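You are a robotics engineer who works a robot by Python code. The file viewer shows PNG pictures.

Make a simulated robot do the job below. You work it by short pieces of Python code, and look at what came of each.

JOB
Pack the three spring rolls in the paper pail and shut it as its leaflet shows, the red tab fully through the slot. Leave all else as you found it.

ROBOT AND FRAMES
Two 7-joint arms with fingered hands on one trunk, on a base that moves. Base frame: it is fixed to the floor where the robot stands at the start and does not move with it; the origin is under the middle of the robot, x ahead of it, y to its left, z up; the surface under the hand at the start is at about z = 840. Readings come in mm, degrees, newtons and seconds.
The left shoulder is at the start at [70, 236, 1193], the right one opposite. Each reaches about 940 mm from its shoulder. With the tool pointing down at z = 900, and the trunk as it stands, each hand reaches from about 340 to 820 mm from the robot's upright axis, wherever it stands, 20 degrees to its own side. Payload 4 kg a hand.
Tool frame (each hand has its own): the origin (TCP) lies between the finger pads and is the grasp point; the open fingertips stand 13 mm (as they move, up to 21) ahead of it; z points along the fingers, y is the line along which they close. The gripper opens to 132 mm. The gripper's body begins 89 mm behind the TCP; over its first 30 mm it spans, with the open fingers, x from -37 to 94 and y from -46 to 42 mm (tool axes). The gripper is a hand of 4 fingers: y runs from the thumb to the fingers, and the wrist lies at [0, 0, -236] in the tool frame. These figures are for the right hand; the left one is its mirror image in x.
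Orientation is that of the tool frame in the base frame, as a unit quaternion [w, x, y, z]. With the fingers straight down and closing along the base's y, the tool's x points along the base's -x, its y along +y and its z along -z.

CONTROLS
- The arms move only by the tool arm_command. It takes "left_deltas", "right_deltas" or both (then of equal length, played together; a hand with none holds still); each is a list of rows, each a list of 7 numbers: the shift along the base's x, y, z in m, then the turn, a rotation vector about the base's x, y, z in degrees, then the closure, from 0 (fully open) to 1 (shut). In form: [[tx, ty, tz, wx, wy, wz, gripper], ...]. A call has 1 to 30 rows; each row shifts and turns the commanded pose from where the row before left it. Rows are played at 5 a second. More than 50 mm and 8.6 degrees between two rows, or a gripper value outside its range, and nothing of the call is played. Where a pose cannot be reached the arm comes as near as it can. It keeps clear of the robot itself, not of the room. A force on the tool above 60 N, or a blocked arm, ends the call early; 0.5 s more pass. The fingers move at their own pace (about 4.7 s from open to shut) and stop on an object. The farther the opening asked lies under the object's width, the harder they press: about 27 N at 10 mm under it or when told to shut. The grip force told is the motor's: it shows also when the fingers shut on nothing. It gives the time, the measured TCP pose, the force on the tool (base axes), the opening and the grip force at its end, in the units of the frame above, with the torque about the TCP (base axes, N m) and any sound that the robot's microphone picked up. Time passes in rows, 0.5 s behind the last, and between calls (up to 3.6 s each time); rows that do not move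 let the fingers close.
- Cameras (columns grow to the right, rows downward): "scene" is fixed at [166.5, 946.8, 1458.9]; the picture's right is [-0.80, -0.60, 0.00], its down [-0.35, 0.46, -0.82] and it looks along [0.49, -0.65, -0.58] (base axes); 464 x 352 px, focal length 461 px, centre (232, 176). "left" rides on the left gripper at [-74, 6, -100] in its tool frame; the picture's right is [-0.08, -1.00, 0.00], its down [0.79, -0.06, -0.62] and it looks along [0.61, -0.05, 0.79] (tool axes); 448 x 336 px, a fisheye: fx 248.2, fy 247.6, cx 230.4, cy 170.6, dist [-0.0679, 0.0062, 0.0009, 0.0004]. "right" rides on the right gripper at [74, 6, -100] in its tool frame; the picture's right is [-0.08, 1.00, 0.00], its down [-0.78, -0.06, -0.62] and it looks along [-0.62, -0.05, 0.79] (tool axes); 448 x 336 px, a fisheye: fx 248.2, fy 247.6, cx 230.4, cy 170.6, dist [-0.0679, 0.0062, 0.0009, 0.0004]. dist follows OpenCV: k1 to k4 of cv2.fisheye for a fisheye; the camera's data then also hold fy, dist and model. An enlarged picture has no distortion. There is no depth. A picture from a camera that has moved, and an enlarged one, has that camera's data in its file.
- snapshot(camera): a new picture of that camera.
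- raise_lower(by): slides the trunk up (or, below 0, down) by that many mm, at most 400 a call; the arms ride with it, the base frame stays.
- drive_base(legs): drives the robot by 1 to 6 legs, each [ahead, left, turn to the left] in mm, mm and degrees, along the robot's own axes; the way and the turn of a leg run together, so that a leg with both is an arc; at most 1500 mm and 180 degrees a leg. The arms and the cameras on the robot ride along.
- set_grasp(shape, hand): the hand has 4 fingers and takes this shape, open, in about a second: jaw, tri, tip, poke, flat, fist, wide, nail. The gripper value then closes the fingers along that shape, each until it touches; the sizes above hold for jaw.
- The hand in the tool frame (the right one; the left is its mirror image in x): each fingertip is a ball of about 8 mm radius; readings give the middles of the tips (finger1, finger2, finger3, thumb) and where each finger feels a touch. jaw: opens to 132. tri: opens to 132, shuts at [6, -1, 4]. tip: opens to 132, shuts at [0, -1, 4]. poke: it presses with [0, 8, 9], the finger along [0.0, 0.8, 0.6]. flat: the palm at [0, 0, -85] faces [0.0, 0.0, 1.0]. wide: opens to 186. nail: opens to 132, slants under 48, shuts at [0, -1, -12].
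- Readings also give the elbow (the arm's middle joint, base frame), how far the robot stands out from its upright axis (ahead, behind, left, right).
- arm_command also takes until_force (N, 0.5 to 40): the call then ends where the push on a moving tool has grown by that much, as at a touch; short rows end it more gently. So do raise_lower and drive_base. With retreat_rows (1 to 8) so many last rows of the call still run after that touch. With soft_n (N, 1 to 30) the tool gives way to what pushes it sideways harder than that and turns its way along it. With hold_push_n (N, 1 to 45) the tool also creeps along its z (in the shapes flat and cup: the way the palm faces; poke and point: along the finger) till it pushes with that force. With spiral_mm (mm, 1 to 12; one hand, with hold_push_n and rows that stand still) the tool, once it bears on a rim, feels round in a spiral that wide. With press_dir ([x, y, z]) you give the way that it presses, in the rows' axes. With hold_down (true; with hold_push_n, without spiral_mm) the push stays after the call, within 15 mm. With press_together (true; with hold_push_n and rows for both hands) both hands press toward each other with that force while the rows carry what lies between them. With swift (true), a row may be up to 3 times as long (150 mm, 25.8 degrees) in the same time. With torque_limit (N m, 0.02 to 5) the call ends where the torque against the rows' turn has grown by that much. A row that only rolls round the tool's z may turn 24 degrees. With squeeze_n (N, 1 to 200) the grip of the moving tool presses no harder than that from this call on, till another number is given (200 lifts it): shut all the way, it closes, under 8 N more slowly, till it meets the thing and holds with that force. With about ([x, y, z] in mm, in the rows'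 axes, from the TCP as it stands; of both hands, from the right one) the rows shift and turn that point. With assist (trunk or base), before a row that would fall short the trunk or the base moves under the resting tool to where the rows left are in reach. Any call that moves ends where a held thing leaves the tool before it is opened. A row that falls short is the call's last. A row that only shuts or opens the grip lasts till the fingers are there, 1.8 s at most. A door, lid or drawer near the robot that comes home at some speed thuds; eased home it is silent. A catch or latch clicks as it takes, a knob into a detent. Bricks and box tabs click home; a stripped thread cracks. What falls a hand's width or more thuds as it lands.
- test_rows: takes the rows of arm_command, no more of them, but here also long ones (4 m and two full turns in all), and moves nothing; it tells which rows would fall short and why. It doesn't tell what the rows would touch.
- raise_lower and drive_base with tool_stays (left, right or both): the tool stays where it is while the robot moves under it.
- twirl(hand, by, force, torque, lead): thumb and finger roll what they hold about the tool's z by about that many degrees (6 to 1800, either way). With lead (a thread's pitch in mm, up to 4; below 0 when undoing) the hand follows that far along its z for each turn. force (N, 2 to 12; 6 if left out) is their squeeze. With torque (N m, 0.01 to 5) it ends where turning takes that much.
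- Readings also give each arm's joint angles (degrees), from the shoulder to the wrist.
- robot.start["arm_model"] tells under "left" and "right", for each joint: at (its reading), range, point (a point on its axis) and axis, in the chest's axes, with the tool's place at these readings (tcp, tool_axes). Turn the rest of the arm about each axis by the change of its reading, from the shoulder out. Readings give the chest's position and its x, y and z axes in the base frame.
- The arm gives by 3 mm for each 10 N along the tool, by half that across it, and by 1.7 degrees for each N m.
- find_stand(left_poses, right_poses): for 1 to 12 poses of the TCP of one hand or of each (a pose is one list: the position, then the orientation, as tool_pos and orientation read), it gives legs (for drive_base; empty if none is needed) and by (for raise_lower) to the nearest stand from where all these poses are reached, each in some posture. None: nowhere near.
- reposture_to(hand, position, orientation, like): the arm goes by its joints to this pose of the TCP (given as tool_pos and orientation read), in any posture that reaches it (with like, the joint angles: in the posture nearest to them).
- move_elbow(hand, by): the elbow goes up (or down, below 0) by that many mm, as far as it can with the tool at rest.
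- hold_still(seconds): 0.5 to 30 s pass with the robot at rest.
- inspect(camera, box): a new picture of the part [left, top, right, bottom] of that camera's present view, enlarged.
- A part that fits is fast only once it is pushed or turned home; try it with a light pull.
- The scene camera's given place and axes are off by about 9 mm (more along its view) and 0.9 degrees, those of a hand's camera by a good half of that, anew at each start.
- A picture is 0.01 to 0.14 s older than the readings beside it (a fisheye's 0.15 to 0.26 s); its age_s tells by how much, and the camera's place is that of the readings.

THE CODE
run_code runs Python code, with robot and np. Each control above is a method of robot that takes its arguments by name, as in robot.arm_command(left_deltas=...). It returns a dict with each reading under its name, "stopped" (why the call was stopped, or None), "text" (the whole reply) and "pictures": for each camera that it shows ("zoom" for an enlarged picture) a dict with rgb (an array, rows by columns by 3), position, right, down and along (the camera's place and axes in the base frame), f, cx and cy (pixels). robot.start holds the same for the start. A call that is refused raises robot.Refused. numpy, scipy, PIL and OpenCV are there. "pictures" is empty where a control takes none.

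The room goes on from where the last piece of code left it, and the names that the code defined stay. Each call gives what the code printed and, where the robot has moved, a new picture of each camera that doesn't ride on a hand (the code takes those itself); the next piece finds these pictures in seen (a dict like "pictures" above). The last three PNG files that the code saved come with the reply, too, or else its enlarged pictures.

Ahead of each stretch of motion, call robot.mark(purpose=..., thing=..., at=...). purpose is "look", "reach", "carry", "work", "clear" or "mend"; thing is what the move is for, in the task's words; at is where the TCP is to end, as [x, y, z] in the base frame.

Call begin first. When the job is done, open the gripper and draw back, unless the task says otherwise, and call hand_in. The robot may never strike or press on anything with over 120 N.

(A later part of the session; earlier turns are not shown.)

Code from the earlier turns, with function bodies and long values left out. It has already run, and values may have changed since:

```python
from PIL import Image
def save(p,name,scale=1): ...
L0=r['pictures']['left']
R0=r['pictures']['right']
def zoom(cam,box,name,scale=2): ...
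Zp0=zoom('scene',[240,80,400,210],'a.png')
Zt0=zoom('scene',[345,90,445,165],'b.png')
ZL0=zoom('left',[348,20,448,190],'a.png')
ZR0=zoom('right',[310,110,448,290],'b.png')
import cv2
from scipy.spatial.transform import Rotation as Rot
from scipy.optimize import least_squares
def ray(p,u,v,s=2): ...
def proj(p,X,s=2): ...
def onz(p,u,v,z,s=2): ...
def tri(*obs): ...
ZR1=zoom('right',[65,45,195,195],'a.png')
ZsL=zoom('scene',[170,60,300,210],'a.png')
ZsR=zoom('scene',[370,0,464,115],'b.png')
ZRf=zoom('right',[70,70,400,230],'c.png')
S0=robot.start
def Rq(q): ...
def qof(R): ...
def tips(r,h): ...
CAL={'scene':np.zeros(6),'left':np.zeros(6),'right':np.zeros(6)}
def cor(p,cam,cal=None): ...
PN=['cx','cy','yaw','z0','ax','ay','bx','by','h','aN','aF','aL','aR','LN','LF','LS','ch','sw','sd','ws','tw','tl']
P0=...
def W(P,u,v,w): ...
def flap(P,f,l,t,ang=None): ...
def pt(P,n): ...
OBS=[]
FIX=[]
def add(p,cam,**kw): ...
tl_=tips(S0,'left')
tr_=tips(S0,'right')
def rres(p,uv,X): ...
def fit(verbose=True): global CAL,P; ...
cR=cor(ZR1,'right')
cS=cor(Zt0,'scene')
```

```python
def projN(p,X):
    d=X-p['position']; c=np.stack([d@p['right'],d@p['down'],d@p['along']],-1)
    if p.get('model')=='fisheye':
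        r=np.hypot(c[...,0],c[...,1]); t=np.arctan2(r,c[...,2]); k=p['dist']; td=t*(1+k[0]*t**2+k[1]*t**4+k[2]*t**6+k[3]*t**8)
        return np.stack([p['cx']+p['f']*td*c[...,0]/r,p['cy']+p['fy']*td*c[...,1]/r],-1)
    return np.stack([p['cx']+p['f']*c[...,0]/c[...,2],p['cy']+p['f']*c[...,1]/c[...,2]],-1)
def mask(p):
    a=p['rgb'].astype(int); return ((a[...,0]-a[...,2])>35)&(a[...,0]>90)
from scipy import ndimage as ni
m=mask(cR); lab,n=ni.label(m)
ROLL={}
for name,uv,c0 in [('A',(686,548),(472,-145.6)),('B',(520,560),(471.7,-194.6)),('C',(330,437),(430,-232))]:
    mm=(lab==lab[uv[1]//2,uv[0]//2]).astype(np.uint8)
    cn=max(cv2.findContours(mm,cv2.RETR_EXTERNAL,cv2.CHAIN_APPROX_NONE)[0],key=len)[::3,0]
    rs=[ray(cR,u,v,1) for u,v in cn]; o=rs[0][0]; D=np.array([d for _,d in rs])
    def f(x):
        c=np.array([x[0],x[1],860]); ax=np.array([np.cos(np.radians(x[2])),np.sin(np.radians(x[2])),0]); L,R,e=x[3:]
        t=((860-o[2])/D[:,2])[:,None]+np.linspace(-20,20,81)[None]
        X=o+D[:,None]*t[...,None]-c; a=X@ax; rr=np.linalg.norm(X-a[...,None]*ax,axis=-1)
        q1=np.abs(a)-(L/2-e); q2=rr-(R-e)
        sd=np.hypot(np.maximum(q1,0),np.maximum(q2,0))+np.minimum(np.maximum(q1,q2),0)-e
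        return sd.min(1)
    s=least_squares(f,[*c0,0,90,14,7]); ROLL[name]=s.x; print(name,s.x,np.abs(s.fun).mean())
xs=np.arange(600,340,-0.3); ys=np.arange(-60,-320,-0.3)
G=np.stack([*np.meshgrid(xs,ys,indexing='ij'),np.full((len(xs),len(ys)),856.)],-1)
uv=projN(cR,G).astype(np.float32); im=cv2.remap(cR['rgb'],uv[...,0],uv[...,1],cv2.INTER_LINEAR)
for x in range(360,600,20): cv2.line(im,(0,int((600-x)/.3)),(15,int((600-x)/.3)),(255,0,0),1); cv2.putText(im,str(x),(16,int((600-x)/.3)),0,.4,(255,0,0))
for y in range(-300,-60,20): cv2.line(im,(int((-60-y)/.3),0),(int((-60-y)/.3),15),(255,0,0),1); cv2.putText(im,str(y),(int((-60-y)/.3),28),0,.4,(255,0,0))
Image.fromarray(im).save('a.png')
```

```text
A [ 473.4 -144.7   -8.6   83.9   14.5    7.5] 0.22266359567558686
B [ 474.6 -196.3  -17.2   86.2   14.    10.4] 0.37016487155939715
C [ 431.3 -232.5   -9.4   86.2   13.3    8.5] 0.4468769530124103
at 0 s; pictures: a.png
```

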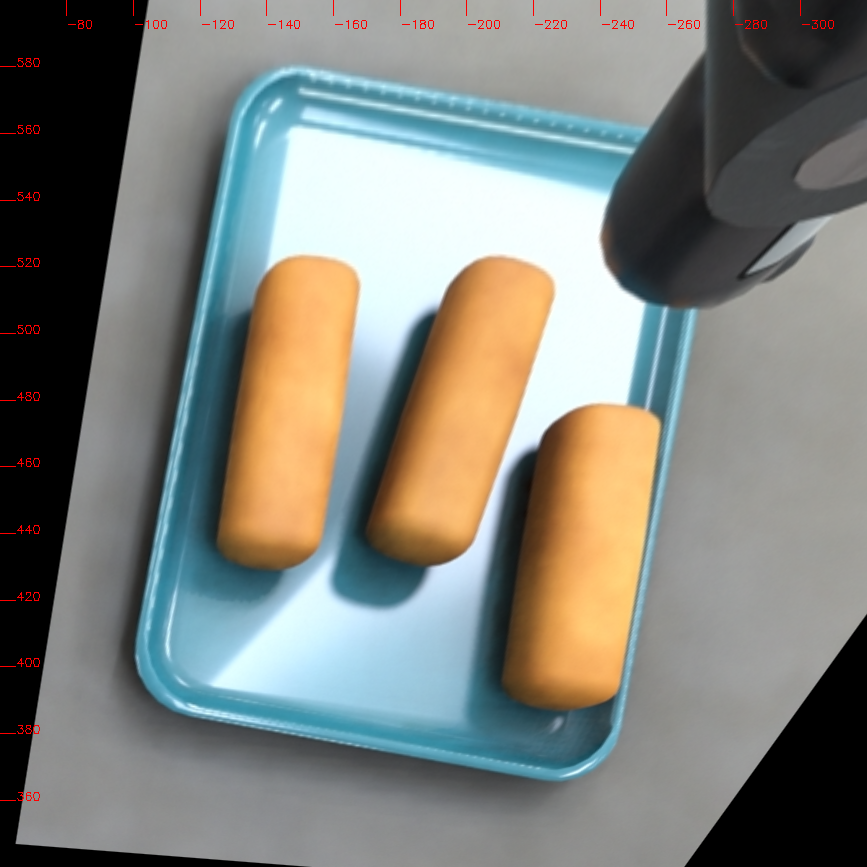

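```python
def totool(p,r,h):
    R=Rq(r[h+'_orientation']).inv(); q=dict(p); M=np.array([-1,1,1]) if h=='left' else np.ones(3)
    q['position']=R.apply(p['position']-np.array(r[h+'_tool_pos']))*M
    for k in ['right','down','along']: q[k]=R.apply(p[k])*M
    return q
tL=totool(cor(ZsL,'scene'),S0,'left'); tR=totool(cor(ZsR,'scene'),S0,'right')
print(tri((tL,637,155),(tR,546,106)),tri((tL,662,133),(tR,563,98)),tri((tL,638,248),(tR,528,197)))
def ony(p,u,v,y):
    o,d=ray(p,u,v); return o+d*(y-o[1])/d[1]
for uv in [(219,80),(262,143),(258,52),(296,118),(283,42),(305,85)]:
    print(uv,[ony(tL,*uv,y) for y in (18,6,-6)])
for uv in [(290,100),(378,122)]: print(uv,ony(tL,*uv,6))
print('finger joints',[ (lambda o,d:o+d*(-33-o[0])/d[0])(*ray(tL,*uv)) for uv in [(470,468),(446,579)]])
print('thumb joints',[ (lambda o,d:o+d*(-11-o[0])/d[0])(*ray(tL,*uv)) for uv in [(624,295),(642,360)]])
# reach tests
def RD(yaw,tilt=0,roll=0):
    # tool down, yawed about base z, then tilted about own y, then own x
    return Rot.from_euler('z',yaw,degrees=True)*Rq([0,0,1,0])*Rot.from_euler('y',tilt,degrees=True)*Rot.from_euler('x',roll,degrees=True)
for yaw in (79,-101):
    for t in (0,15,-15):
        R=RD(yaw,t); print(yaw,t,R.as_matrix()[:,0].round(2).tolist(),R.as_matrix()[:,2].round(2).tolist(),robot.find_stand(right_poses=[[558,164,880]+qof(R),[558,164,1080]+qof(R)])['text'])
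```

```text
(array([ -54.9,   10.9, -136. ]), [0.7, 0.7]) (array([ -53.9,   -3.6, -136.1]), [0.1, 0.1]) (array([ -55.3,    9.4, -106.3]), [0.1, 0.1])
(219, 80) [array([  92.2,   18. , -125.6]), array([ 103.4,    6. , -118.9]), array([ 114.7,   -6. , -112.2])]
(262, 143) [array([  76.3,   18. , -108.6]), array([  87.1,    6. , -101.5]), array([ 97.9,  -6. , -94.3])]
(258, 52) [array([  75.3,   18. , -138.4]), array([  86.1,    6. , -132. ]), array([  96.9,   -6. , -125.6])]
(296, 118) [array([  61.7,   18. , -120.4]), array([  72.2,    6. , -113.6]), array([  82.7,   -6. , -106.7])]
(283, 42) [array([  65. ,   18. , -143.8]), array([  75.6,    6. , -137.5]), array([  86.1,   -6. , -131.3])]
(305, 85) [array([  57.4,   18. , -132. ]), array([  67.7,    6. , -125.5]), array([  78.1,   -6. , -118.9])]
(290, 100) [  74.2    6.  -119. ]
(378, 122) [  39.6    6.  -120.1]
finger joints [array([-33. ,  60.6, -51.5]), array([-33. ,  73.1, -19.9])]
thumb joints [array([-11. , -55.8, -49.6]), array([-11. , -68.8, -19.2])]
79 0 [-0.19, -0.98, -0.0] [0.0, 0.0, -1.0] legs: [[75.0, 75.0, 0.0]]
by: 0.0
79 15 [-0.18, -0.95, 0.26] [-0.05, -0.25, -0.97] legs: [[75.0, 150.0, 0.0]]
by: 0.0
79 -15 [-0.18, -0.95, -0.26] [0.05, 0.25, -0.97] legs: [[0.0, 75.0, 0.0]]
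by: 0.0
-101 0 [0.19, 0.98, 0.0] [0.0, 0.0, -1.0] legs: [[75.0, 75.0, 0.0]]
by: 0.0
-101 15 [0.18, 0.95, 0.26] [0.05, 0.25, -0.97] legs: [[0.0, 75.0, 0.0]]
by: 0.0
-101 -15 [0.18, 0.95, -0.26] [-0.05, -0.25, -0.97] legs: [[0.0, 225.0, 0.0]]
by: 0.0
at 0 s; pictures: scene
```

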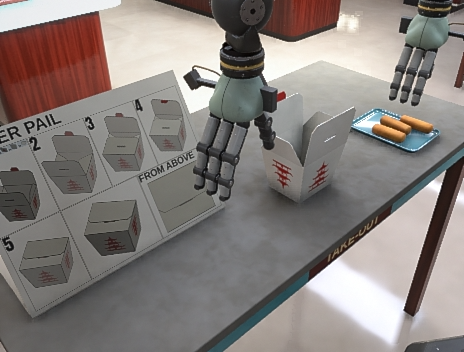

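```python
AM=robot.start['arm_model']
def fk(h,q,full=False):
    m=AM[h]; R=np.eye(3); t=np.zeros(3); pts=[]
    for i in range(7):
        a=np.array(m['axis'][i]); a=a/np.linalg.norm(a); p=np.array(m['point'][i]); pts.append(R@p+t)
        Ri=cv2.Rodrigues(a*np.radians(q[i]-m['at'][i]))[0]; t=R@(p-Ri@p)+t; R=R@Ri
    T=R@np.array(m['tcp'])+t; RT=R@np.array(m['tool_axes']).T
    return (T,RT,pts) if full else (T,RT)
def ik(h,pos,R,chest,head=0,q0=None,n=1):
    C=Rot.from_euler('z',head,degrees=True); p=C.inv().apply(np.array(pos,float)-np.array(chest)); Rm=(C.inv()*R).as_matrix()
    rg=np.array(AM[h]['range']); mid=rg.mean(1); hw=(rg[:,1]-rg[:,0])/2; best=None
    for k in range(n):
        q=np.array(AM[h]['at'] if q0 is None else q0,float) if k==0 else mid+hw*np.random.uniform(-.8,.8,7)
        q=np.clip(q,rg[:,0]+.5,rg[:,1]-.5)
        def f(q):
            T,RT=fk(h,q); return np.r_[T-p,np.degrees(cv2.Rodrigues(RT@Rm.T)[0].ravel())*3,((q-mid)/hw)**5*1.0]
        s=least_squares(f,q,bounds=(rg[:,0],rg[:,1]),max_nfev=60)
        e=np.linalg.norm(s.fun[:6]); mg=np.min(np.minimum(s.x-rg[:,0],rg[:,1]-s.x))
        if best is None or s.cost<best[3]: best=(s.x,round(e,1),round(mg,1),s.cost)
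    return best[:3]
c=cor(ZRf,'right'); print('edge',onz(c,0,82,842),onz(c,895,205,842),'base front',onz(c,384,64,200),onz(c,524,48,200))
cs=cor(robot.start['pictures']['scene'],'scene'); print('leaflet foot',onz(cs,225,207,842,1),onz(cs,32,317,842,1),'table far',onz(cs,323,61,842,1))
for base in [(50,130,0),(50,200,0),(80,200,-11),(60,260,-11)]:
    ch=[base[0]+3.7,base[1]+2,1192.6]; print(base)
    for nm,pos,R in [('rollC',[431,-232,865],RD(-9)),('rollCup',[431,-232,1000],RD(-9)),('pail79',[558,164,885],RD(79,14)),('pail79up',[558,164,1085],RD(79,5)),('pail-101',[558,164,885],RD(-101,14)),('pail-101up',[558,164,1085],RD(-101,14))]:
        print('  ',nm,ik('right',pos,R,ch,base[2]))
```

```text
edge [ 311.2 -227.7  842. ] [392.7 201.5 842. ] base front [276.3 -92.5 200. ] [275.  103.6 200. ]
leaflet foot [648.5 325.4 842. ] [731.6 735.6 842. ] table far [ 870.4 -559.4  842. ]
(50, 130, 0)
   rollC (array([ 120.3,   72.8, -128.5,  128.4,  -77.5,    1.1,   61.8]), np.float64(0.0), np.float64(6.5))
   rollCup (array([ 154.4,   66.3, -141.8,  130. ,  -83.9,   22.9,   62.9]), np.float64(0.0), np.float64(0.1))
   pail79 (array([ 112.7,  -14.6, -125.6,   75.8,  -70.2,   33.5,    5.7]), np.float64(0.0), np.float64(8.4))
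   pail79up (array([ 137.9,   -6.5, -123.2,   82.4,  -65.2,   53. ,    4.5]), np.float64(0.0), np.float64(16.5))
   pail-101 (array([ 81.1,  17.4, -78.8,  93. , -84. ,  -4.8, 172. ]), np.float64(11.1), np.float64(0.0))
   pail-101up (array([114.9,  13.5, -90.6,  85.5, -84. ,  29.4, 172. ]), np.float64(21.9), np.float64(0.0))
(50, 200, 0)
   rollC (array([ 121.4,   82.2, -127.2,  121. ,  -83. ,    0.4,   46.5]), np.float64(0.0), np.float64(1.0))
   rollCup (array([ 153. ,   65.2, -147. ,  120.8,  -84. ,   20.4,   53. ]), np.float64(36.5), np.float64(0.0))
   pail79 (array([ 114.8,   -3.9, -126.6,   87.8,  -68. ,   28.6,    6.2]), np.float64(0.0), np.float64(16.0))
   pail79up (array([ 139.3,    3.8, -124.3,   91.8,  -66. ,   48.8,    1.8]), np.float64(0.0), np.float64(18.0))
   pail-101 (array([ 81.4,  28.1, -79.1, 101.5, -84. ,  -3.6, 172. ]), np.float64(3.9), np.float64(0.0))
   pail-101up (array([115.3,  25.3, -90.6,  95.5, -84. ,  28.5, 172. ]), np.float64(14.8), np.float64(0.0))
(80, 200, -11)
   rollC (array([ 117.4,   65.7, -127.2,  119.8,  -74.5,    3.8,   48.9]), np.float64(0.0), np.float64(9.5))
   rollCup (array([ 146.9,   59.8, -139. ,  121.1,  -80. ,   23.2,   49.6]), np.float64(0.0), np.float64(4.0))
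   pail79 (array([ 113.9,  -15.8, -122.1,   82.1,  -70. ,   29.6,    2.5]), np.float64(0.0), np.float64(7.2))
   pail79up (array([ 139.4,   -6.6, -118.8,   87.2,  -64.2,   51.1,    0.4]), np.float64(0.0), np.float64(16.4))
   pail-101 (array([ 84.4,  14.9, -83.4,  97.8, -82. ,  -2.6, 172. ]), np.float64(0.1), np.float64(0.0))
   pail-101up (array([113.5,  13.1, -86.1,  92.2, -84. ,  27.3, 172. ]), np.float64(9.4), np.float64(0.0))
(60, 260, -11)
   rollC (array([ 117. ,   67.3, -127.5,  108.6,  -75.3,    5.7,   36.6]), np.float64(0.0), np.float64(8.7))
   rollCup (array([ 145.9,   60.4, -142.4,  109.5,  -81.5,   22.7,   36.7]), np.float64(0.0), np.float64(2.5))
   pail79 (array([ 114.3,   -8.8, -125.2,   84.9,  -68.6,   27.8,   -2.2]), np.float64(0.0), np.float64(14.2))
   pail79up (array([ 138.8,   -1. , -123. ,   88.3,  -65.4,   49.5,   -6.6]), np.float64(0.0), np.float64(18.6))
   pail-101 (array([ 95.9,  22.1, -98.9,  99.3, -68.9,   7.5, 168.5]), np.float64(0.0), np.float64(3.5))
   pail-101up (array([ 122.3,   20.4, -100.1,   96.3,  -72.7,   33.3,  172. ]), np.float64(0.0), np.float64(0.0))
at 0 s; pictures: none, as the robot has not moved
```

```python
from scipy.spatial.transform import Slerp
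ST=dict(robot.start); GR={'left':0.,'right':0.}
def upd(r):
    for k,v in r.items():
        if k!='pictures': ST[k]=v
    return r
def pose(h): return np.array(ST[h+'_tool_pos']),Rq(ST[h+'_orientation'])
def dense(h,wps,v,w,rnd,start=None):
    p,R=start or pose(h); g=GR[h]; Ps=[p];Rs=[R];Gs=[g];T=[0]
    for wp in wps:
        p2=np.array(wp[0],float); R2=wp[1] if len(wp)>1 and wp[1] is not None else Rs[-1]; g2=wp[2] if len(wp)>2 and wp[2] is not None else Gs[-1]
        T.append(T[-1]+max(np.linalg.norm(p2-Ps[-1])/v,np.degrees((R2*Rs[-1].inv()).magnitude())/w,1e-3)); Ps.append(p2);Rs.append(R2);Gs.append(g2)
    return np.array(T),np.array(Ps),Rot.concatenate(Rs),np.array(Gs)
def rows_for(h,wps,v=36,w=6.5,rnd=0.6,n=None,start=None):
    T,Ps,Rs,Gs=dense(h,wps,v,w,rnd,start); tot=T[-1]
    n=n or max(2,int(np.ceil(tot+1.4)))
    wt=np.minimum(1,np.minimum(np.arange(1,n+1),np.arange(n,0,-1))/2.4); s=np.r_[0,np.cumsum(wt)]/wt.sum()*tot
    sl=Slerp(T,Rs); out=[]
    for x in s:
        hw=min(rnd,x,tot-x); xs=np.clip(x+np.linspace(-hw,hw,9),0,tot)
        out.append((np.array([np.interp(xs,T,Ps[:,k]).mean() for k in range(3)]),sl(xs).mean(),float(np.interp(x,T,Gs))))
    return [[*map(float,(b[0]-a[0])/1000),*map(float,np.degrees((b[1]*a[1].inv()).as_rotvec())),min(1.,max(0.,b[2]))] for a,b in zip(out[:-1],out[1:])]
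def rep(r,hs):
    print('t',r['time'],'stopped',r['stopped'],{k:r[k] for k in r if 'sound' in k or 'heard' in k})
    for h in hs: print(' ',h,r[h+'_tool_pos'],'F',r[h+'_force'],'w',r[h+'_gripper_width'],'gf',r[h+'_finger_force'],'q',r[h+'_joint angles'],{k:r[k] for k in r if k.startswith(h) and ('touch' in k or 'mean' in k)})
def go(left=None,right=None,v=36,w=6.5,rnd=0.6,hold=0,test=False,quiet=False,n=None,**kw):
    W_={h:x for h,x in (('left',left),('right',right)) if x}
    n=n or max(len(rows_for(h,x,v,w,rnd)) for h,x in W_.items())
    A={}
    for h,x in W_.items():
        rows=rows_for(h,x,v,w,rnd,n); rows+=[[0,0,0,0,0,0,rows[-1][6]]]*hold; A[h+'_deltas']=rows
    if test:
        t=robot.test_rows(**A); print(n,'rows:',t['text']); return t
    r=upd(robot.arm_command(**A,**kw))
    for h in W_: GR[h]=A[h+'_deltas'][-1][6]
    if not quiet: rep(r,W_)
    return r
def gw(w): return 1-w/132
def rollgrasp(n,off=7,side=0,z=870):
    x=ROLL[n]; a=np.radians(x[2]); ax=np.array([np.cos(a),np.sin(a),0]); ay=np.array([-np.sin(a),np.cos(a),0])
    return np.array([x[0],x[1],z])+ax*off+ay*(1+side),RD(x[2])
pA,RA=rollgrasp('A')
robot.mark(purpose='reach',thing='first spring roll',at=pA.tolist())
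wp=[(pA+[-25,35,130],None,gw(37)),(pA+[0,0,75],RA),(pA+[0,0,40],RA)]
go(right=wp,v=18,test=True)
r=go(right=wp,v=18); print(r['text'])
ZA=zoom('right',[100,40,340,260],'a.png'); print(list(r['pictures'].keys()))
```

```text
13 rows: every row is in reach
right fingertips at the last pose, as now bent (base frame): [[469.0, -70.0, 905.0], [491.0, -73.0, 905.0], [514.0, -77.0, 905.0], [469.0, -220.0, 906.0]]
t 3.9 stopped None {}
  right [480.5, -148.3, 909.7] F [-0.7, 0.3, 0.5] w 36.2 gf 0.0 q [117.3, 30.7, -120.0, 114.2, -66.7, 14.9, 89.0] {}
time: 3.9
left_tool_pos: [516.3, 448.3, 1065.5]
left_orientation: [-0.001, 0.0, 1.0, -0.001]
left_force: [-0.6, 0.2, 0.0]
left_ft_torque: [0.0, -0.01, 0.02]
left_gripper_width: 131.5
left_finger_force: 0.1
left_shape: jaw
left_fingertips: [[-23.5, 74.6, 5.8], [-0.3, 74.0, 4.6], [22.9, 74.9, 5.0], [-0.3, -76.4, 3.3]]
left_joint angles: [-24.4, 142.5, 11.7, 94.3, -61.0, 44.3, -146.1]
left_elbow: [214.1, 439.2, 1436.4]
right_tool_pos: [480.5, -148.3, 909.7]
right_orientation: [-0.001, 0.075, 0.997, -0.001]
right_force: [-0.7, 0.3, 0.5]
right_ft_torque: [0.01, 0.0, -0.01]
right_gripper_width: 36.2
right_finger_force: 0.0
right_shape: jaw
right_fingertips: [[23.0, 26.2, 5.3], [-0.4, 26.1, 5.2], [-23.7, 26.0, 5.1], [-0.5, -28.1, 3.9]]
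right_joint angles: [117.3, 30.7, -120.0, 114.2, -66.7, 14.9, 89.0]
right_elbow: [354.1, -389.7, 1324.1]
right joints allow a turn about the tool's z of: [80.0, -270.0]
trunk travel left (down, up): [-673.0, 267.0]
robot x, y, heading: [-0.2, 0.5, 0.0]
stands out: [617.0, 288.0, 532.0, 466.0]
chest position: [3.9, 1.9, 1192.7]
chest axes: [[1.0, 0.0, -0.0034], [0.0, 1.0, -0.0008], [0.0034, 0.0008, 1.0]]
[]
at 4 s; pictures: scene, a.png
```

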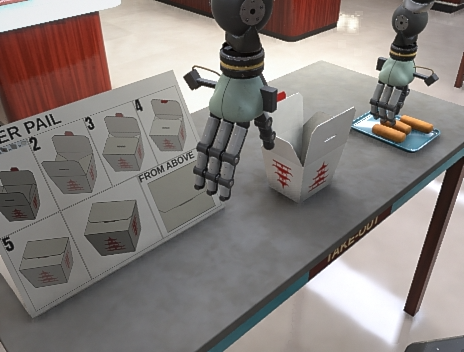

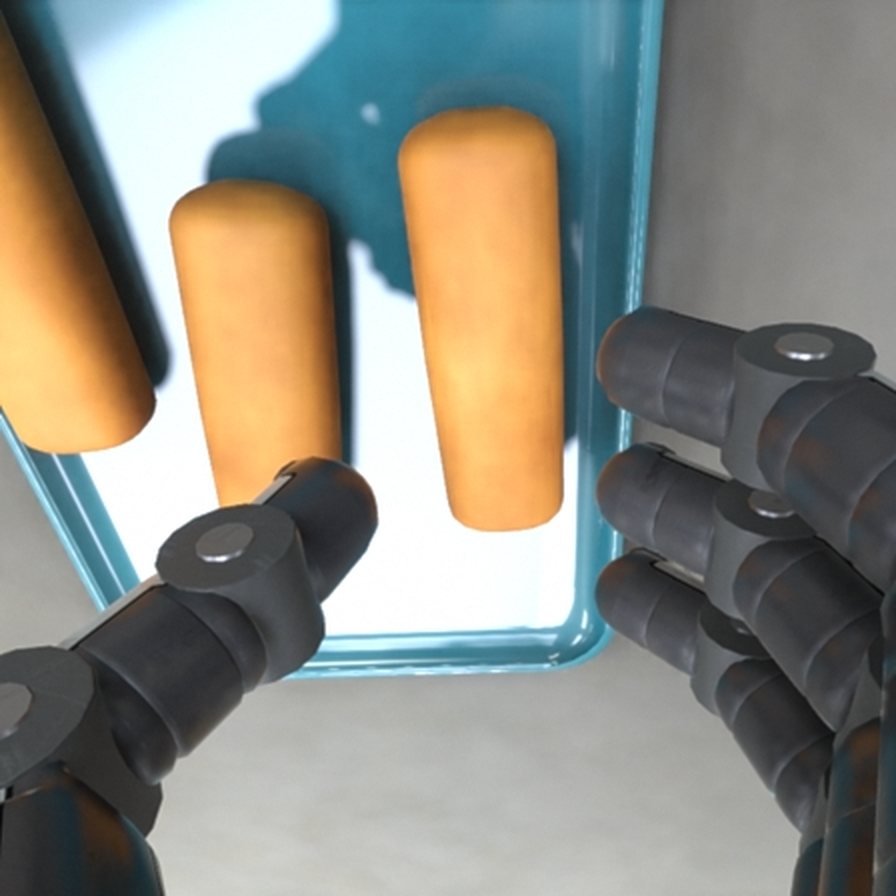

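```python
SA=dict(ST)
t_=tips(SA,'right')
for i,uv in enumerate([(650,358),(645,489),(640,592),(327,510)]): FIX.append((ZA,'right',t_[i],np.array(uv,float)))
fit()
tA=totool(cor(ZA,'right'),SA,'right')
def onx(p,u,v,x):
    o,d=ray(p,u,v); return o+d*(x-o[0])/d[0]
print(onx(tA,803,346,33.5),onx(tA,224,541,10.5),onx(tA,-3,707,10.5))
RA1=robot.snapshot(camera='right')['pictures']['right']; save(RA1,'a.png',2)
def contour(p,X):
    m=mask(p); m=ni.binary_opening(m,iterations=2); lab,n=ni.label(m); u,v=proj(p,X,1).round().astype(int)
    mm=(lab==lab[v,u]).astype(np.uint8)
    cn=max(cv2.findContours(mm,cv2.RETR_EXTERNAL,cv2.CHAIN_APPROX_NONE)[0],key=len)[::3,0]
    dark=ni.binary_dilation(p['rgb'].max(-1)<85,iterations=4)
    cn=[c for c in cn if not dark[c[1],c[0]] and 1<c[0]<m.shape[1]-2 and 1<c[1]<m.shape[0]-2]
    rs=[ray(p,u,v,1) for u,v in cn]; return rs[0][0],np.array([d for _,d in rs])
def fitroll(name,pics,z=None):
    x0=ROLL[name]; C=[contour(p,[x0[0],x0[1],860]) for p in pics]
    def f(x):
        c=np.array([x[0],x[1],x[6]]); ax=np.array([np.cos(np.radians(x[2])),np.sin(np.radians(x[2])),0]); L,R,e=x[3:6]; out=[]
        for o,D in C:
            t=((860-o[2])/D[:,2])[:,None]+np.linspace(-20,20,81)[None]
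            X=o+D[:,None]*t[...,None]-c; a=X@ax; rr=np.linalg.norm(X-a[...,None]*ax,axis=-1)
            q1=np.abs(a)-(L/2-e); q2=rr-(R-e)
            out+=list((np.hypot(np.maximum(q1,0),np.maximum(q2,0))+np.minimum(np.maximum(q1,q2),0)-e).min(1))
        if z: out.append((x[6]-z)*30)
        return np.array(out)
    s=least_squares(f,[*x0[:6],860],loss='soft_l1'); print(name,s.x,np.abs(s.fun).mean().round(2)); return s.x
for n in 'AB': ROLL[n]=fitroll(n,[cor(ZR1,'right'),cor(ZA,'right')])
ROLL['C']=fitroll('C',[cor(ZR1,'right'),cor(RA1,'right')])
```

```text
{'scene': [3.07, -1.67, 19.49, 0.72, 0.04, 1.08], 'left': [0.13, 5.99, -3.14, 0.59, -0.16, -0.0], 'right': [0.34, 0.52, 6.07, -0.17, 0.2, -0.2]}
{'cx': 558.9, 'cy': 163.7, 'yaw': -10.9, 'z0': 842.6, 'ax': 43.7, 'ay': 53.4, 'bx': 58.1, 'by': 69.5, 'h': 105.3, 'aN': 99.0, 'aF': 97.1, 'aL': 95.7, 'aR': 98.1, 'LN': 94.5, 'LF': 80.3, 'LS': 45.2, 'ch': 11.9, 'sw': 17.1, 'sd': 41.6, 'ws': 21.1, 'tw': 14.2, 'tl': 17.2}
[('scene', 'b_NL', 0.9), ('scene', 'b_FL', 0.7), ('scene', 'b_NR', 0.6), ('scene', 'r_NL', 0.5), ('scene', 'r_NR', 0.6), ('scene', 'r_FR', 1.1), ('scene', 'cham_NL', 1.3), ('scene', 'top_NL', 1.0), ('scene', 'top_NR', 0.3), ('scene', 'cham_NR', 0.7), ('scene', 'slot_L', 0.6), ('scene', 'slot_R', 0.4), ('scene', 'side_NL', 0.1), ('scene', 'side_FR', 0.7), ('scene', 'top_FR', 0.1), ('scene', 'cham_FR', 0.1), ('scene', 'troot_R', 0.1), ('scene', 'ttop_R', 0.1), ('left', 'b_NL', 1.2), ('left', 'b_FL', 3.0), ('left', 'r_NL', 0.8), ('left', 'r_FL', 0.3), ('left', 'r_FR', 0.7), ('left', 'r_NR', 2.8), ('left', 'side_NL', 0.2), ('left', 'side_FL', 0.6), ('left', 'side_FR', 0.9), ('left', 'side_NR', 0.1), ('left', 'top_NL', 0.5), ('left', 'cham_NL', 0.7), ('right', 'b_NR', 0.2), ('right', 'b_FR', 0.8), ('right', 'r_FR',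 0.7)]
[('scene', 0.4), ('scene', 0.8), ('scene', 0.5), ('scene', 0.2), ('scene', 0.6), ('scene', 0.4), ('scene', 0.7), ('right', 2.0), ('right', 2.2), ('right', 2.5), ('right', 1.9), ('left', 1.2), ('left', 0.8), ('left', 1.0), ('left', 0.7), ('right', 2.0), ('right', 1.8), ('right', 1.8), ('right', 2.3)]
[ 33.5  40.8 -12.3] [ 10.5 -37.1 -14.1] [ 10.5 -54.6 -42.8]
A [ 473.6 -146.3   -8.5   90.    14.7    9.9  857.1] 0.42
B [ 471.3 -192.8  -17.1   84.7   13.9    7.8  868.2] 0.9
C [ 429.7 -228.9   -8.6   84.3   13.6    8.1  866.2] 0.42
at 4 s; pictures: a.png
```

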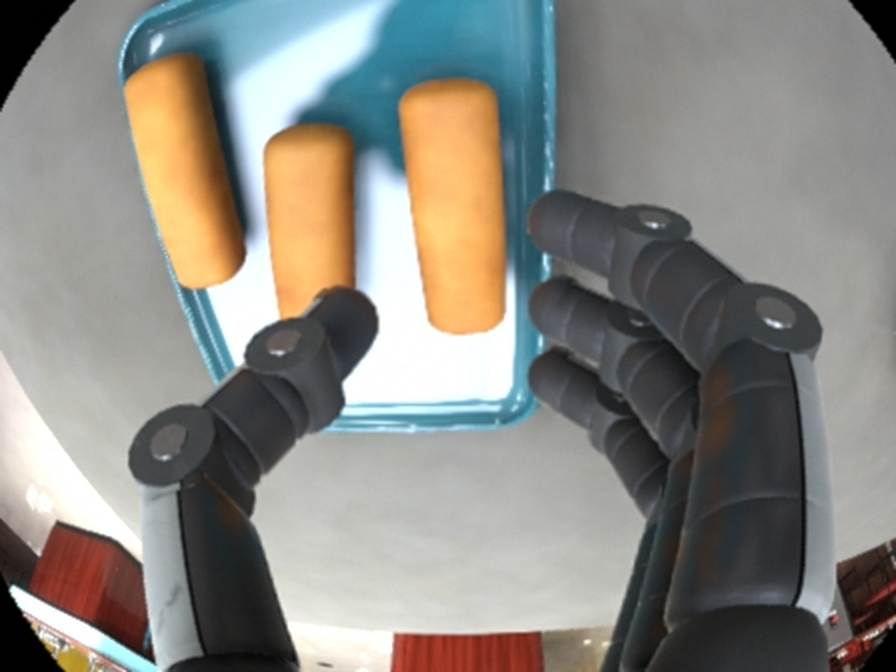

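```python
for p,cam,X,uv in FIX:
    if cam=='right':
        S=SA if p is ZA else S0
        print(Rq(S['right_orientation']).inv().apply(rres(p,uv,X)),proj(p,X),uv)
print(totool(ZA,SA,'right')['position'],totool(ZRf,S0,'right')['position'])
tA1=totool(cor(RA1,'right'),SA,'right')
print(onx(tA1,775,312,34),onx(tA1,654,218,33.5),onx(tA1,170,441,11),onx(tA1,283,342,10.5))
t0=totool(cor(R0,'right'),S0,'right')
print(onx(t0,828,328,34),onx(t0,785,234,33.5),onx(t0,147,449,11),onx(t0,160,351,10.5))
ZsA=zoom('scene',[360,40,450,145],'a.png')
im=cv2.resize(RA1['rgb'],None,fx=2,fy=2,interpolation=cv2.INTER_CUBIC)
for X in tips(SA,'right'): cv2.circle(im,tuple(proj(RA1,X).round().astype(int)),3,(255,0,0),-1)
Image.fromarray(im).save('b.png')
im=cv2.resize(R0['rgb'],None,fx=2,fy=2,interpolation=cv2.INTER_CUBIC)
for X in tips(S0,'right'): cv2.circle(im,tuple(proj(R0,X).round().astype(int)),3,(255,0,0),-1)
Image.fromarray(im).save('c.png')
```

```text
[-0.6 -2.5  1.4] [753.8 372.7] [770. 372.]
[ 0.4 -1.2  1.1] [724.3 458.5] [731. 462.]
[ 1.2 -1.   1.8] [698.6 529.5] [704. 537.]
[-1.3  3.7  2.3] [139.5 502.5] [119. 505.]
[-3.8 -0.5 -1.6] [647.4 385.1] [650. 358.]
[-2.5 -1.  -1.5] [640.1 505.9] [645. 489.]
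[-1.5 -1.2 -1.2] [634.3 602.1] [640. 592.]
[-3.2  1.7 -1.7] [338.6 529.5] [327. 510.]
[ 75.7   6.3 -99.7] [ 71.7   6.2 -99.2]
[ 34.   50.3 -44.7] [ 33.5  41.2 -11.6] [ 11.  -54.2 -44.1] [ 10.5 -37.1 -14.2]
[ 34.   52.7 -53.9] [ 33.5  63.4 -25.1] [ 11.  -55.6 -49.2] [ 10.5 -68.6 -19.2]
at 4 s; pictures: a.png, b.png, c.png
```

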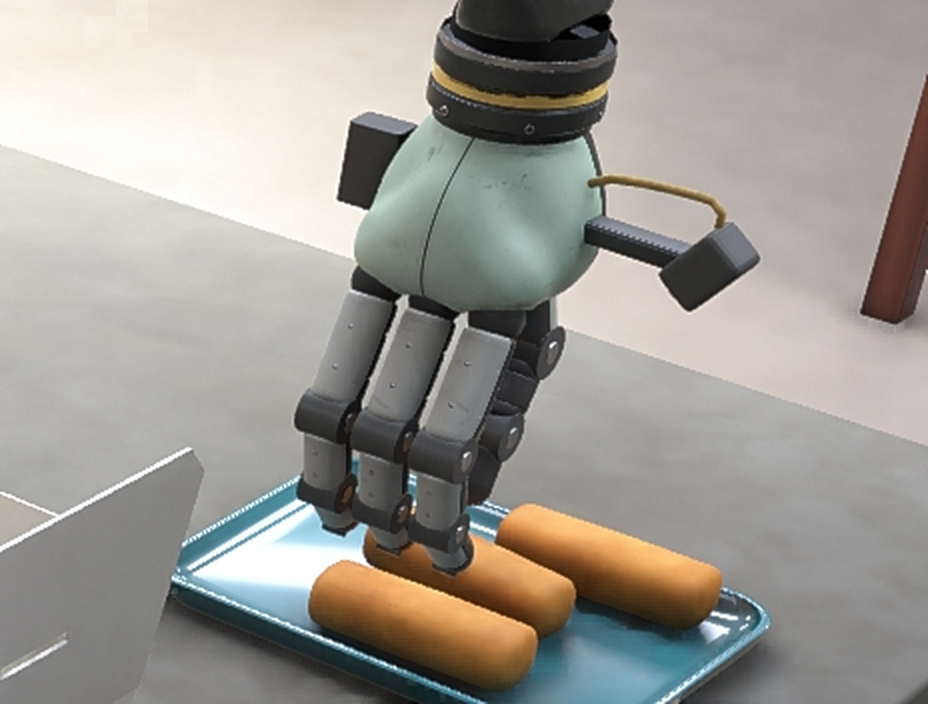

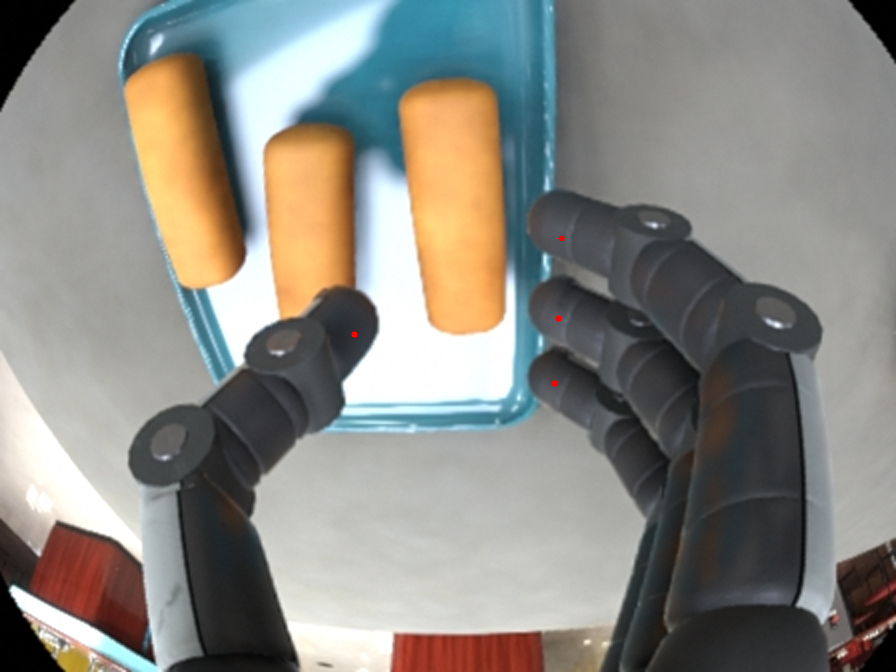

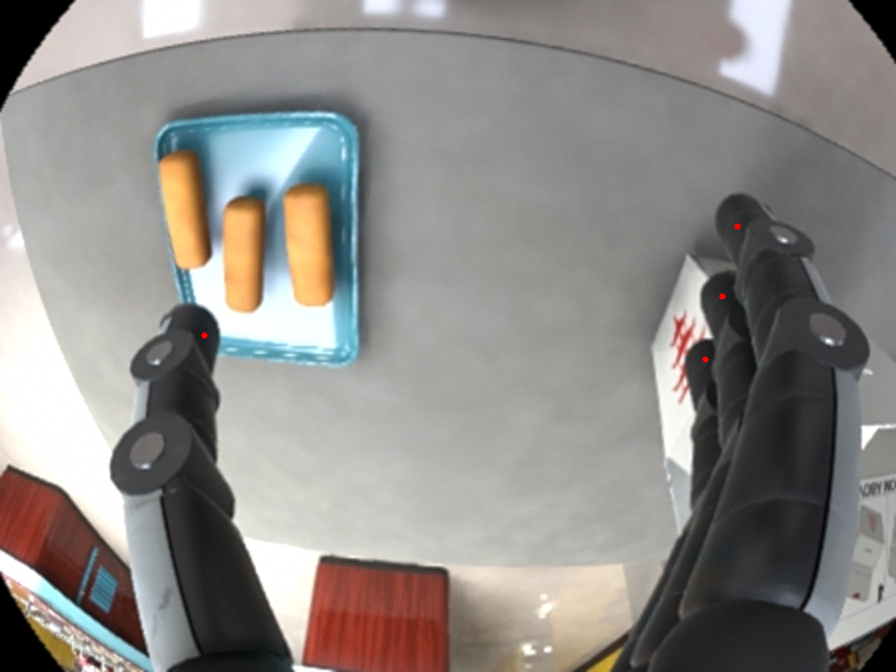

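```python
def nom(p,S,h):
    q=dict(p); q['position']=np.array(S[h+'_tool_pos'])+Rq(S[h+'_orientation']).apply([74 if h=='right' else -74,6,-100]); return q
print([totool(ZA,SA,'right')[k].round(3).tolist() for k in ('right','down','along')])
print([totool(ZRf,S0,'right')[k].round(3).tolist() for k in ('right','down','along')])
FIX=[(p if cam=='scene' else nom(p,SA if p is ZA else S0,cam),cam,X,uv) for p,cam,X,uv in FIX]
fit()
for n in 'AB': fitroll(n,[cor(ZR1,'right'),cor(ZA,'right')])
fitroll('C',[cor(ZR1,'right'),cor(RA1,'right')])
print('nominal')
for n in 'AB': fitroll(n,[cor(nom(ZR1,S0,'right'),'right'),cor(nom(ZA,SA,'right'),'right')])
fitroll('C',[cor(nom(ZR1,S0,'right'),'right'),cor(nom(RA1,SA,'right'),'right')])
print([proj(cor(ZsA,'scene'),X) for X in tips(SA,'right')])
for S in (S0,SA):
    T,RT=fk('right',S['right_joint angles']); print(np.array(S['chest position'])+np.array(S['chest axes']).T@T,S['right_tool_pos'])
```

```text
[[-0.076, 0.997, -0.002], [-0.785, -0.061, -0.617], [-0.615, -0.046, 0.787]]
[[-0.08, 0.997, 0.0], [-0.784, -0.062, -0.618], [-0.616, -0.05, 0.786]]
{'scene': [2.7, -1.46, 20.26, 0.74, 0.06, 1.09], 'left': [0.86, 4.76, -3.41, 0.52, -0.22, 0.1], 'right': [0.92, 0.21, 7.5, -0.18, 0.11, -0.13]}
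{'cx': 559.1, 'cy': 163.1, 'yaw': -11.0, 'z0': 842.3, 'ax': 43.6, 'ay': 53.4, 'bx': 58.0, 'by': 69.5, 'h': 105.2, 'aN': 99.0, 'aF': 97.3, 'aL': 95.8, 'aR': 97.9, 'LN': 94.5, 'LF': 80.4, 'LS': 45.3, 'ch': 11.9, 'sw': 17.1, 'sd': 41.7, 'ws': 21.1, 'tw': 14.3, 'tl': 17.2}
[('scene', 'b_NL', 0.9), ('scene', 'b_FL', 0.7), ('scene', 'b_NR', 0.6), ('scene', 'r_NL', 0.5), ('scene', 'r_NR', 0.5), ('scene', 'r_FR', 1.2), ('scene', 'cham_NL', 1.3), ('scene', 'top_NL', 0.9), ('scene', 'top_NR', 0.4), ('scene', 'cham_NR', 0.8), ('scene', 'slot_L', 0.6), ('scene', 'slot_R', 0.4), ('scene', 'side_NL', 0.2), ('scene', 'side_FR', 0.7), ('scene', 'top_FR', 0.1), ('scene', 'cham_FR', 0.1), ('scene', 'troot_R', 0.1), ('scene', 'ttop_R', 0.1), ('left', 'b_NL', 1.1), ('left', 'b_FL', 3.0), ('left', 'r_NL', 0.8), ('left', 'r_FL', 0.4), ('left', 'r_FR', 0.7), ('left', 'r_NR', 2.7), ('left', 'side_NL', 0.4), ('left', 'side_FL', 0.7), ('left', 'side_FR', 0.9), ('left', 'side_NR', 0.1), ('left', 'top_NL', 0.4), ('left', 'cham_NL', 0.7), ('right', 'b_NR', 0.2), ('right', 'b_FR', 0.7), ('right', 'r_FR', 0.5)]
[('scene', 0.5), ('scene', 0.7), ('scene', 0.5), ('scene', 0.3), ('scene', 0.6), ('scene', 0.3), ('scene', 0.6), ('right', 0.7), ('right', 0.9), ('right', 1.1), ('right', 0.9), ('left', 1.2), ('left', 0.8), ('left', 1.0), ('left', 0.9), ('right', 0.4), ('right', 0.4), ('right', 0.7), ('right', 1.3)]
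A [ 474.  -146.    -8.6   89.5   14.6    9.7  856.5] 0.41
B [ 473.9 -195.8  -17.6   87.4   14.5    8.3  860. ] 0.85
C [ 430.1 -228.5   -8.8   83.9   13.9    7.9  864.6] 0.4
nominal
A [ 473.1 -146.    -8.6   84.    14.3    6.8  859.6] 0.22
B [ 471.2 -193.3  -17.9   80.1   13.8    5.9  866.9] 0.57
C [ 431.6 -234.9   -8.8   86.6   15.4    7.7  855. ] 0.2
[array([449.3, 559.4]), array([392.3, 539. ]), array([336.9, 519.1]), array([465.4, 487.7])]
[ 404.9  -42.8 1046.9] [407.6, -42.2, 1045.9]
[ 477.1 -148.5  911.3] [480.5, -148.3, 909.7]
at 4 s; pictures: none, as the robot has not moved
```

```python
OBS=[(p if cam=='scene' else nom(p,S0,cam),cam,n,uv) for p,cam,n,uv in OBS]
fit(False); print({k:round(float(v),1) for k,v in P.items()},CAL)
tS=totool(cor(ZsA,'scene'),SA,'right'); tA1=totool(cor(nom(RA1,SA,'right'),'right'),SA,'right')
print('pins',tri((tS,466,459),(tA1,775,312)),tri((tS,463,535),(tA1,654,218)),tri((tS,553,351),(tA1,170,441)),tri((tS,512,435),(tA1,283,342)))
print('cam',[ony(tS,*uv,16) for uv in [(689,311),(742,268),(716,232),(662,273)]])
print('knuckle edge',onx(tA1,822,335,32),onx(tA1,129,452,9))
def seg(a,b,r,n=4): return [[*(np.array(a)+(np.array(b)-np.array(a))*t),r] for t in np.linspace(0,1,n)]
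def handmodel(fm=(54,-43),fd=(42,-11),ft=(26,5),tm=(-56,-42),td=(-38,-13),tt=(-28,4),box=True,fingers=(-23,0,23)):
    S=[]
    for x,b,m,d,t in [(x,(33,-88),fm,fd,ft) for x in fingers]+[(0,(-35,-88),tm,td,tt)]:
        S+=seg((x,*b),(x,*m),10)+seg((x,*m),(x,*d),9.5)+seg((x,*d),(x,*t),8,3)+seg((x-4,*m),(x+4,*m),10.5,2)
    for x in (-28,0,28):
        for y in (-32,0,30): S+=[[x,y,-99,12],[x*.8,y*.8,-125,12]]
    S+=seg((0,0,-150),(0,0,-200),34,3)+[[0,0,-236,46]]
    for y in (0,12): S+=[[76,y,-108,7],[88,y,-124,6],[75,y,-134,6]]
    S+=seg((40,6,-120),(70,6,-120),6,3)
    if box: S+=seg((-48,3,-112),(-48,3,-131),8,2)
    return np.array(S,float)
def polys(P):
    Q={}
    for s,a,b in [('N','NL','NR'),('F','FL','FR'),('L','NL','FL'),('R','NR','FR')]: Q['w'+s]=np.array([pt(P,'b_'+a),pt(P,'b_'+b),pt(P,'r_'+b),pt(P,'r_'+a)])
    Q['bot']=np.array([pt(P,'b_'+k) for k in ('NL','NR','FR','FL')])+[0,0,1.5]
    for s in 'NF': Q['f'+s]=np.array([pt(P,k) for k in (f'r_{s}L',f'r_{s}R',f'cham_{s}R',f'top_{s}R',f'top_{s}L',f'cham_{s}L')])
    for s in 'LR': Q['f'+s]=np.array([flap(P,s,l,t) for l,t in [(0,-56),(0,56),(40,30),(P['LS'],21),(P['LS'],-21),(40,-30)]])
    b=P['aF']-P.get('tb',0); d=flap(P,'F',1,0,b)-flap(P,'F',0,0,b)
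    Q['tab']=np.array([pt(P,'troot_L'),pt(P,'troot_R'),pt(P,'troot_R')+d*P['tl'],pt(P,'troot_L')+d*P['tl']])
    return Q
def dpoly(X,V):
    n=np.cross(V[1]-V[0],V[2]-V[1]); n/=np.linalg.norm(n); ins=np.ones(len(X),bool); de=np.full(len(X),1e9)
    for a,b in zip(V,np.roll(V,-1,0)):
        e=b-a; ins&=((X-a)@np.cross(n,e))>=0; t=np.clip((X-a)@e/(e@e),0,1); de=np.minimum(de,np.linalg.norm(X-a-t[:,None]*e,axis=1))
    return np.where(ins,np.abs((X-V[0])@n),de)
def clear(S,pos,R,Q,h='right'):
    X=pos+R.apply(S[:,:3]*([-1,1,1] if h=='left' else 1)); return {k:float((dpoly(X,V)-S[:,3]-1).min()) for k,V in Q.items()}
def rollsph(gt,off):
    ax=Rot.from_euler('y',-gt,degrees=True).apply([1,0,0]); c=np.array([0,-1,5])+ax*off
    return np.array(seg(c-ax*30,c+ax*30,14.3,5))
from scipy.optimize import minimize
Q=polys(P)
for box in (True,False):
  HM=handmodel(box=box)
  for gt,off in [(0,0),(0,7),(0,-7)]:
    S=np.r_[HM,rollsph(gt,off)]; best=None
    for yaw0,t0 in [(0,0),(0,15),(20,10),(-20,10),(35,10),(-35,10)]:
        def con(x): return np.array(list(clear(S,W(P,*x[:3]),RD(P['yaw']+x[3],x[4],x[5]),Q).values()))-2
        x=np.array([5,0,20,yaw0,t0,0.])
        for wl in range(10,-80,-10):
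            s=minimize(lambda x:x[2],x,constraints={'type':'ineq','fun':con},bounds=[(x[0]-8,x[0]+8),(x[1]-8,x[1]+8),(wl,40),(x[3]-8,x[3]+8),(x[4]-5,x[4]+5),(-10,10)],method='SLSQP',options={'maxiter':15})
            if con(s.x).min()>-.3: x=s.x
            if x[2]>wl+1: break
        print(box,gt,off,x)
```

```text
{'cx': 558.6, 'cy': 163.8, 'yaw': -10.9, 'z0': 842.4, 'ax': 43.7, 'ay': 53.4, 'bx': 58.0, 'by': 69.5, 'h': 105.4, 'aN': 99.0, 'aF': 97.3, 'aL': 95.8, 'aR': 97.8, 'LN': 94.6, 'LF': 80.3, 'LS': 45.3, 'ch': 11.9, 'sw': 17.1, 'sd': 41.7, 'ws': 21.0, 'tw': 14.3, 'tl': 17.2} {'scene': array([ 2.9, -2.3, 19.2,  0.7,  0. ,  1. ]), 'left': array([ 0.8,  4.7, -3.7,  0.6, -0.2,  0. ]), 'right': array([ 0.8, -0.2,  7.6, -0.4,  0.2, -0.1])}
pins (array([ 32.5,  48.7, -46. ]), [0.7, 0.7]) (array([ 32.5,  40.1, -13.3]), [0.2, 0.2]) (array([ 14.5, -47.9, -49.2]), [1.2, 1.2]) (array([ 11.8, -33.8, -19.3]), [0.9, 0.9])
cam [array([  84.4,   16. , -107.5]), array([  98.3,   16. , -127. ]), array([  87. ,   16. , -136.5]), array([  72.4,   16. , -117.8])]
knuckle edge [ 32.   56.  -50.1] [  9.  -63.8 -46.7]
True 0 0 [ -2.7   0.  -17.5  -8.    7.3  -2.8]
True 0 0 [10.9  0.   3.2 -1.8  9.8 -2.8]
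True 0 0 [ -5.1  -7.8 -37.1  26.5  10.5   0. ]
True 0 0 [ -7.3   5.1 -37.6 -22.   12.1  -6.5]
True 0 0 [ -4.9  -6.1 -36.1  27.2   9.2  -2.3]
True 0 0 [ -7.4   7.6 -38.  -21.8  13.5 -10. ]
True 0 7 [ -1.   -0.  -15.5   0.1   6.1  -0.1]
True 0 7 [12.4 -0.   2.2 -1.4  8.9 -2.7]
True 0 7 [ -3.3  -9.5 -36.3  27.2  10.5   2.4]
True 0 7 [ -1.1   6.4 -30.3 -18.1   9.4 -10. ]
True 0 7 [ -3.4  -8.4 -35.6  28.1   9.2  -0.3]
True 0 7 [ -1.1   6.3 -30.3 -18.1   9.4 -10. ]
True 0 -7 [ -6.4   0.  -18.2   4.    8.6  -3.9]
True 0 -7 [ 5.   0.5  7.1 -2.2 13.6 -1.1]
True 0 -7 [ -5.3  -8.6 -37.5  26.   11.    0.8]
True 0 -7 [-13.4   8.2 -45.6 -25.7  17.1  -8.6]
True 0 -7 [ -4.9  -6.1 -36.1  27.2   9.2  -2.3]
True 0 -7 [-13.4   9.3 -45.8 -25.5  17.7  -9.9]
False 0 0 [  1.9  -7.4 -50.7  -1.6  10.4  10. ]
False 0 0 [  4.1   0.6 -46.7  -1.4   9.1   0.8]
False 0 0 [ -4.4  -9.6 -37.1  26.2  11.2   2.2]
False 0 0 [ -4.   10.1 -48.3  -4.3  13.9 -10. ]
False 0 0 [ -4.9  -6.1 -36.1  27.2   9.2  -2.3]
False 0 0 [ -5.8   9.6 -43.8 -15.9  14.5 -10. ]
False 0 7 [  6.2   0.7 -46.9  -1.3   8.3   0.7]
False 0 7 [  6.2   0.5 -46.9  -1.3   8.3   0.9]
False 0 7 [ -3.2 -10.7 -36.5  26.6  11.2   3.7]
False 0 7 [  3.4   9.7 -50.3  -0.4   9.9 -10. ]
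False 0 7 [ -3.4  -8.4 -35.6  28.1   9.2  -0.3]
False 0 7 [  3.    7.6 -47.8  -2.4  10.   -7.3]
False 0 -7 [ -2.6   2.  -46.4  -1.8  11.7  -0.6]
False 0 -7 [ -2.6   0.9 -46.3  -1.8  11.7   0.7]
False 0 -7 [ -5.3 -11.  -38.   24.9  12.3   3.6]
False 0 -7 [ -9.8  10.4 -48.6  -4.3  17.2 -10. ]
False 0 -7 [ -4.9  -6.1 -36.1  27.2   9.2  -2.3]
False 0 -7 [-12.3   9.9 -49.6 -22.   17.5  -9.5]
at 4 s; pictures: none, as the robot has not moved
```

```python
ROLL['A']=np.array([473.1,-146,-8.6,84,14.3,6.8,859.6]); ROLL['B']=np.array([474.6,-196.3,-17.5,84,14.3,6.8,859.6]); ROLL['C']=np.array([431,-232.5,-8.8,84,14.3,6.8,859.6])
pA,RA=rollgrasp('A',off=0,side=0.5,z=865)
robot.mark(purpose='reach',thing='first spring roll',at=pA.tolist())
r=go(right=[(pA+[0,0,25],RA,gw(33.5)),(pA,RA)],v=10,until_force=5)
if r['stopped'] is None:
    r=upd(robot.arm_command(right_deltas=[[0,0,0,0,0,0,1.0]]*2,squeeze_n=6)); GR['right']=1.0; print(r['text'])
def snap(h,name=None):
    p=robot.snapshot(camera=h)['pictures'][h]
    if name: save(p,name,2)
    return p if h=='scene' else nom(p,ST,h)
snap('right','a.png'); zoom('scene',[360,70,450,155],'b.png')
```

```text
t 6.6 stopped stopped in row 7 (right hand): the force on the tool changed by as much as was asked; the commanded pose now lies on the row's line, as far along as the tool got {}
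  right [472.9, -140.9, 867.9] F [0.3, 0.1, 0.7] w 34.7 gf 0.3 q [112.9, 29.3, -122.0, 114.4, -63.5, 9.7, 90.4] {'right_touch': [None, None, [-23.0, 24.5, 14.4], None]}
at 7 s; pictures: scene, a.png, b.png
```

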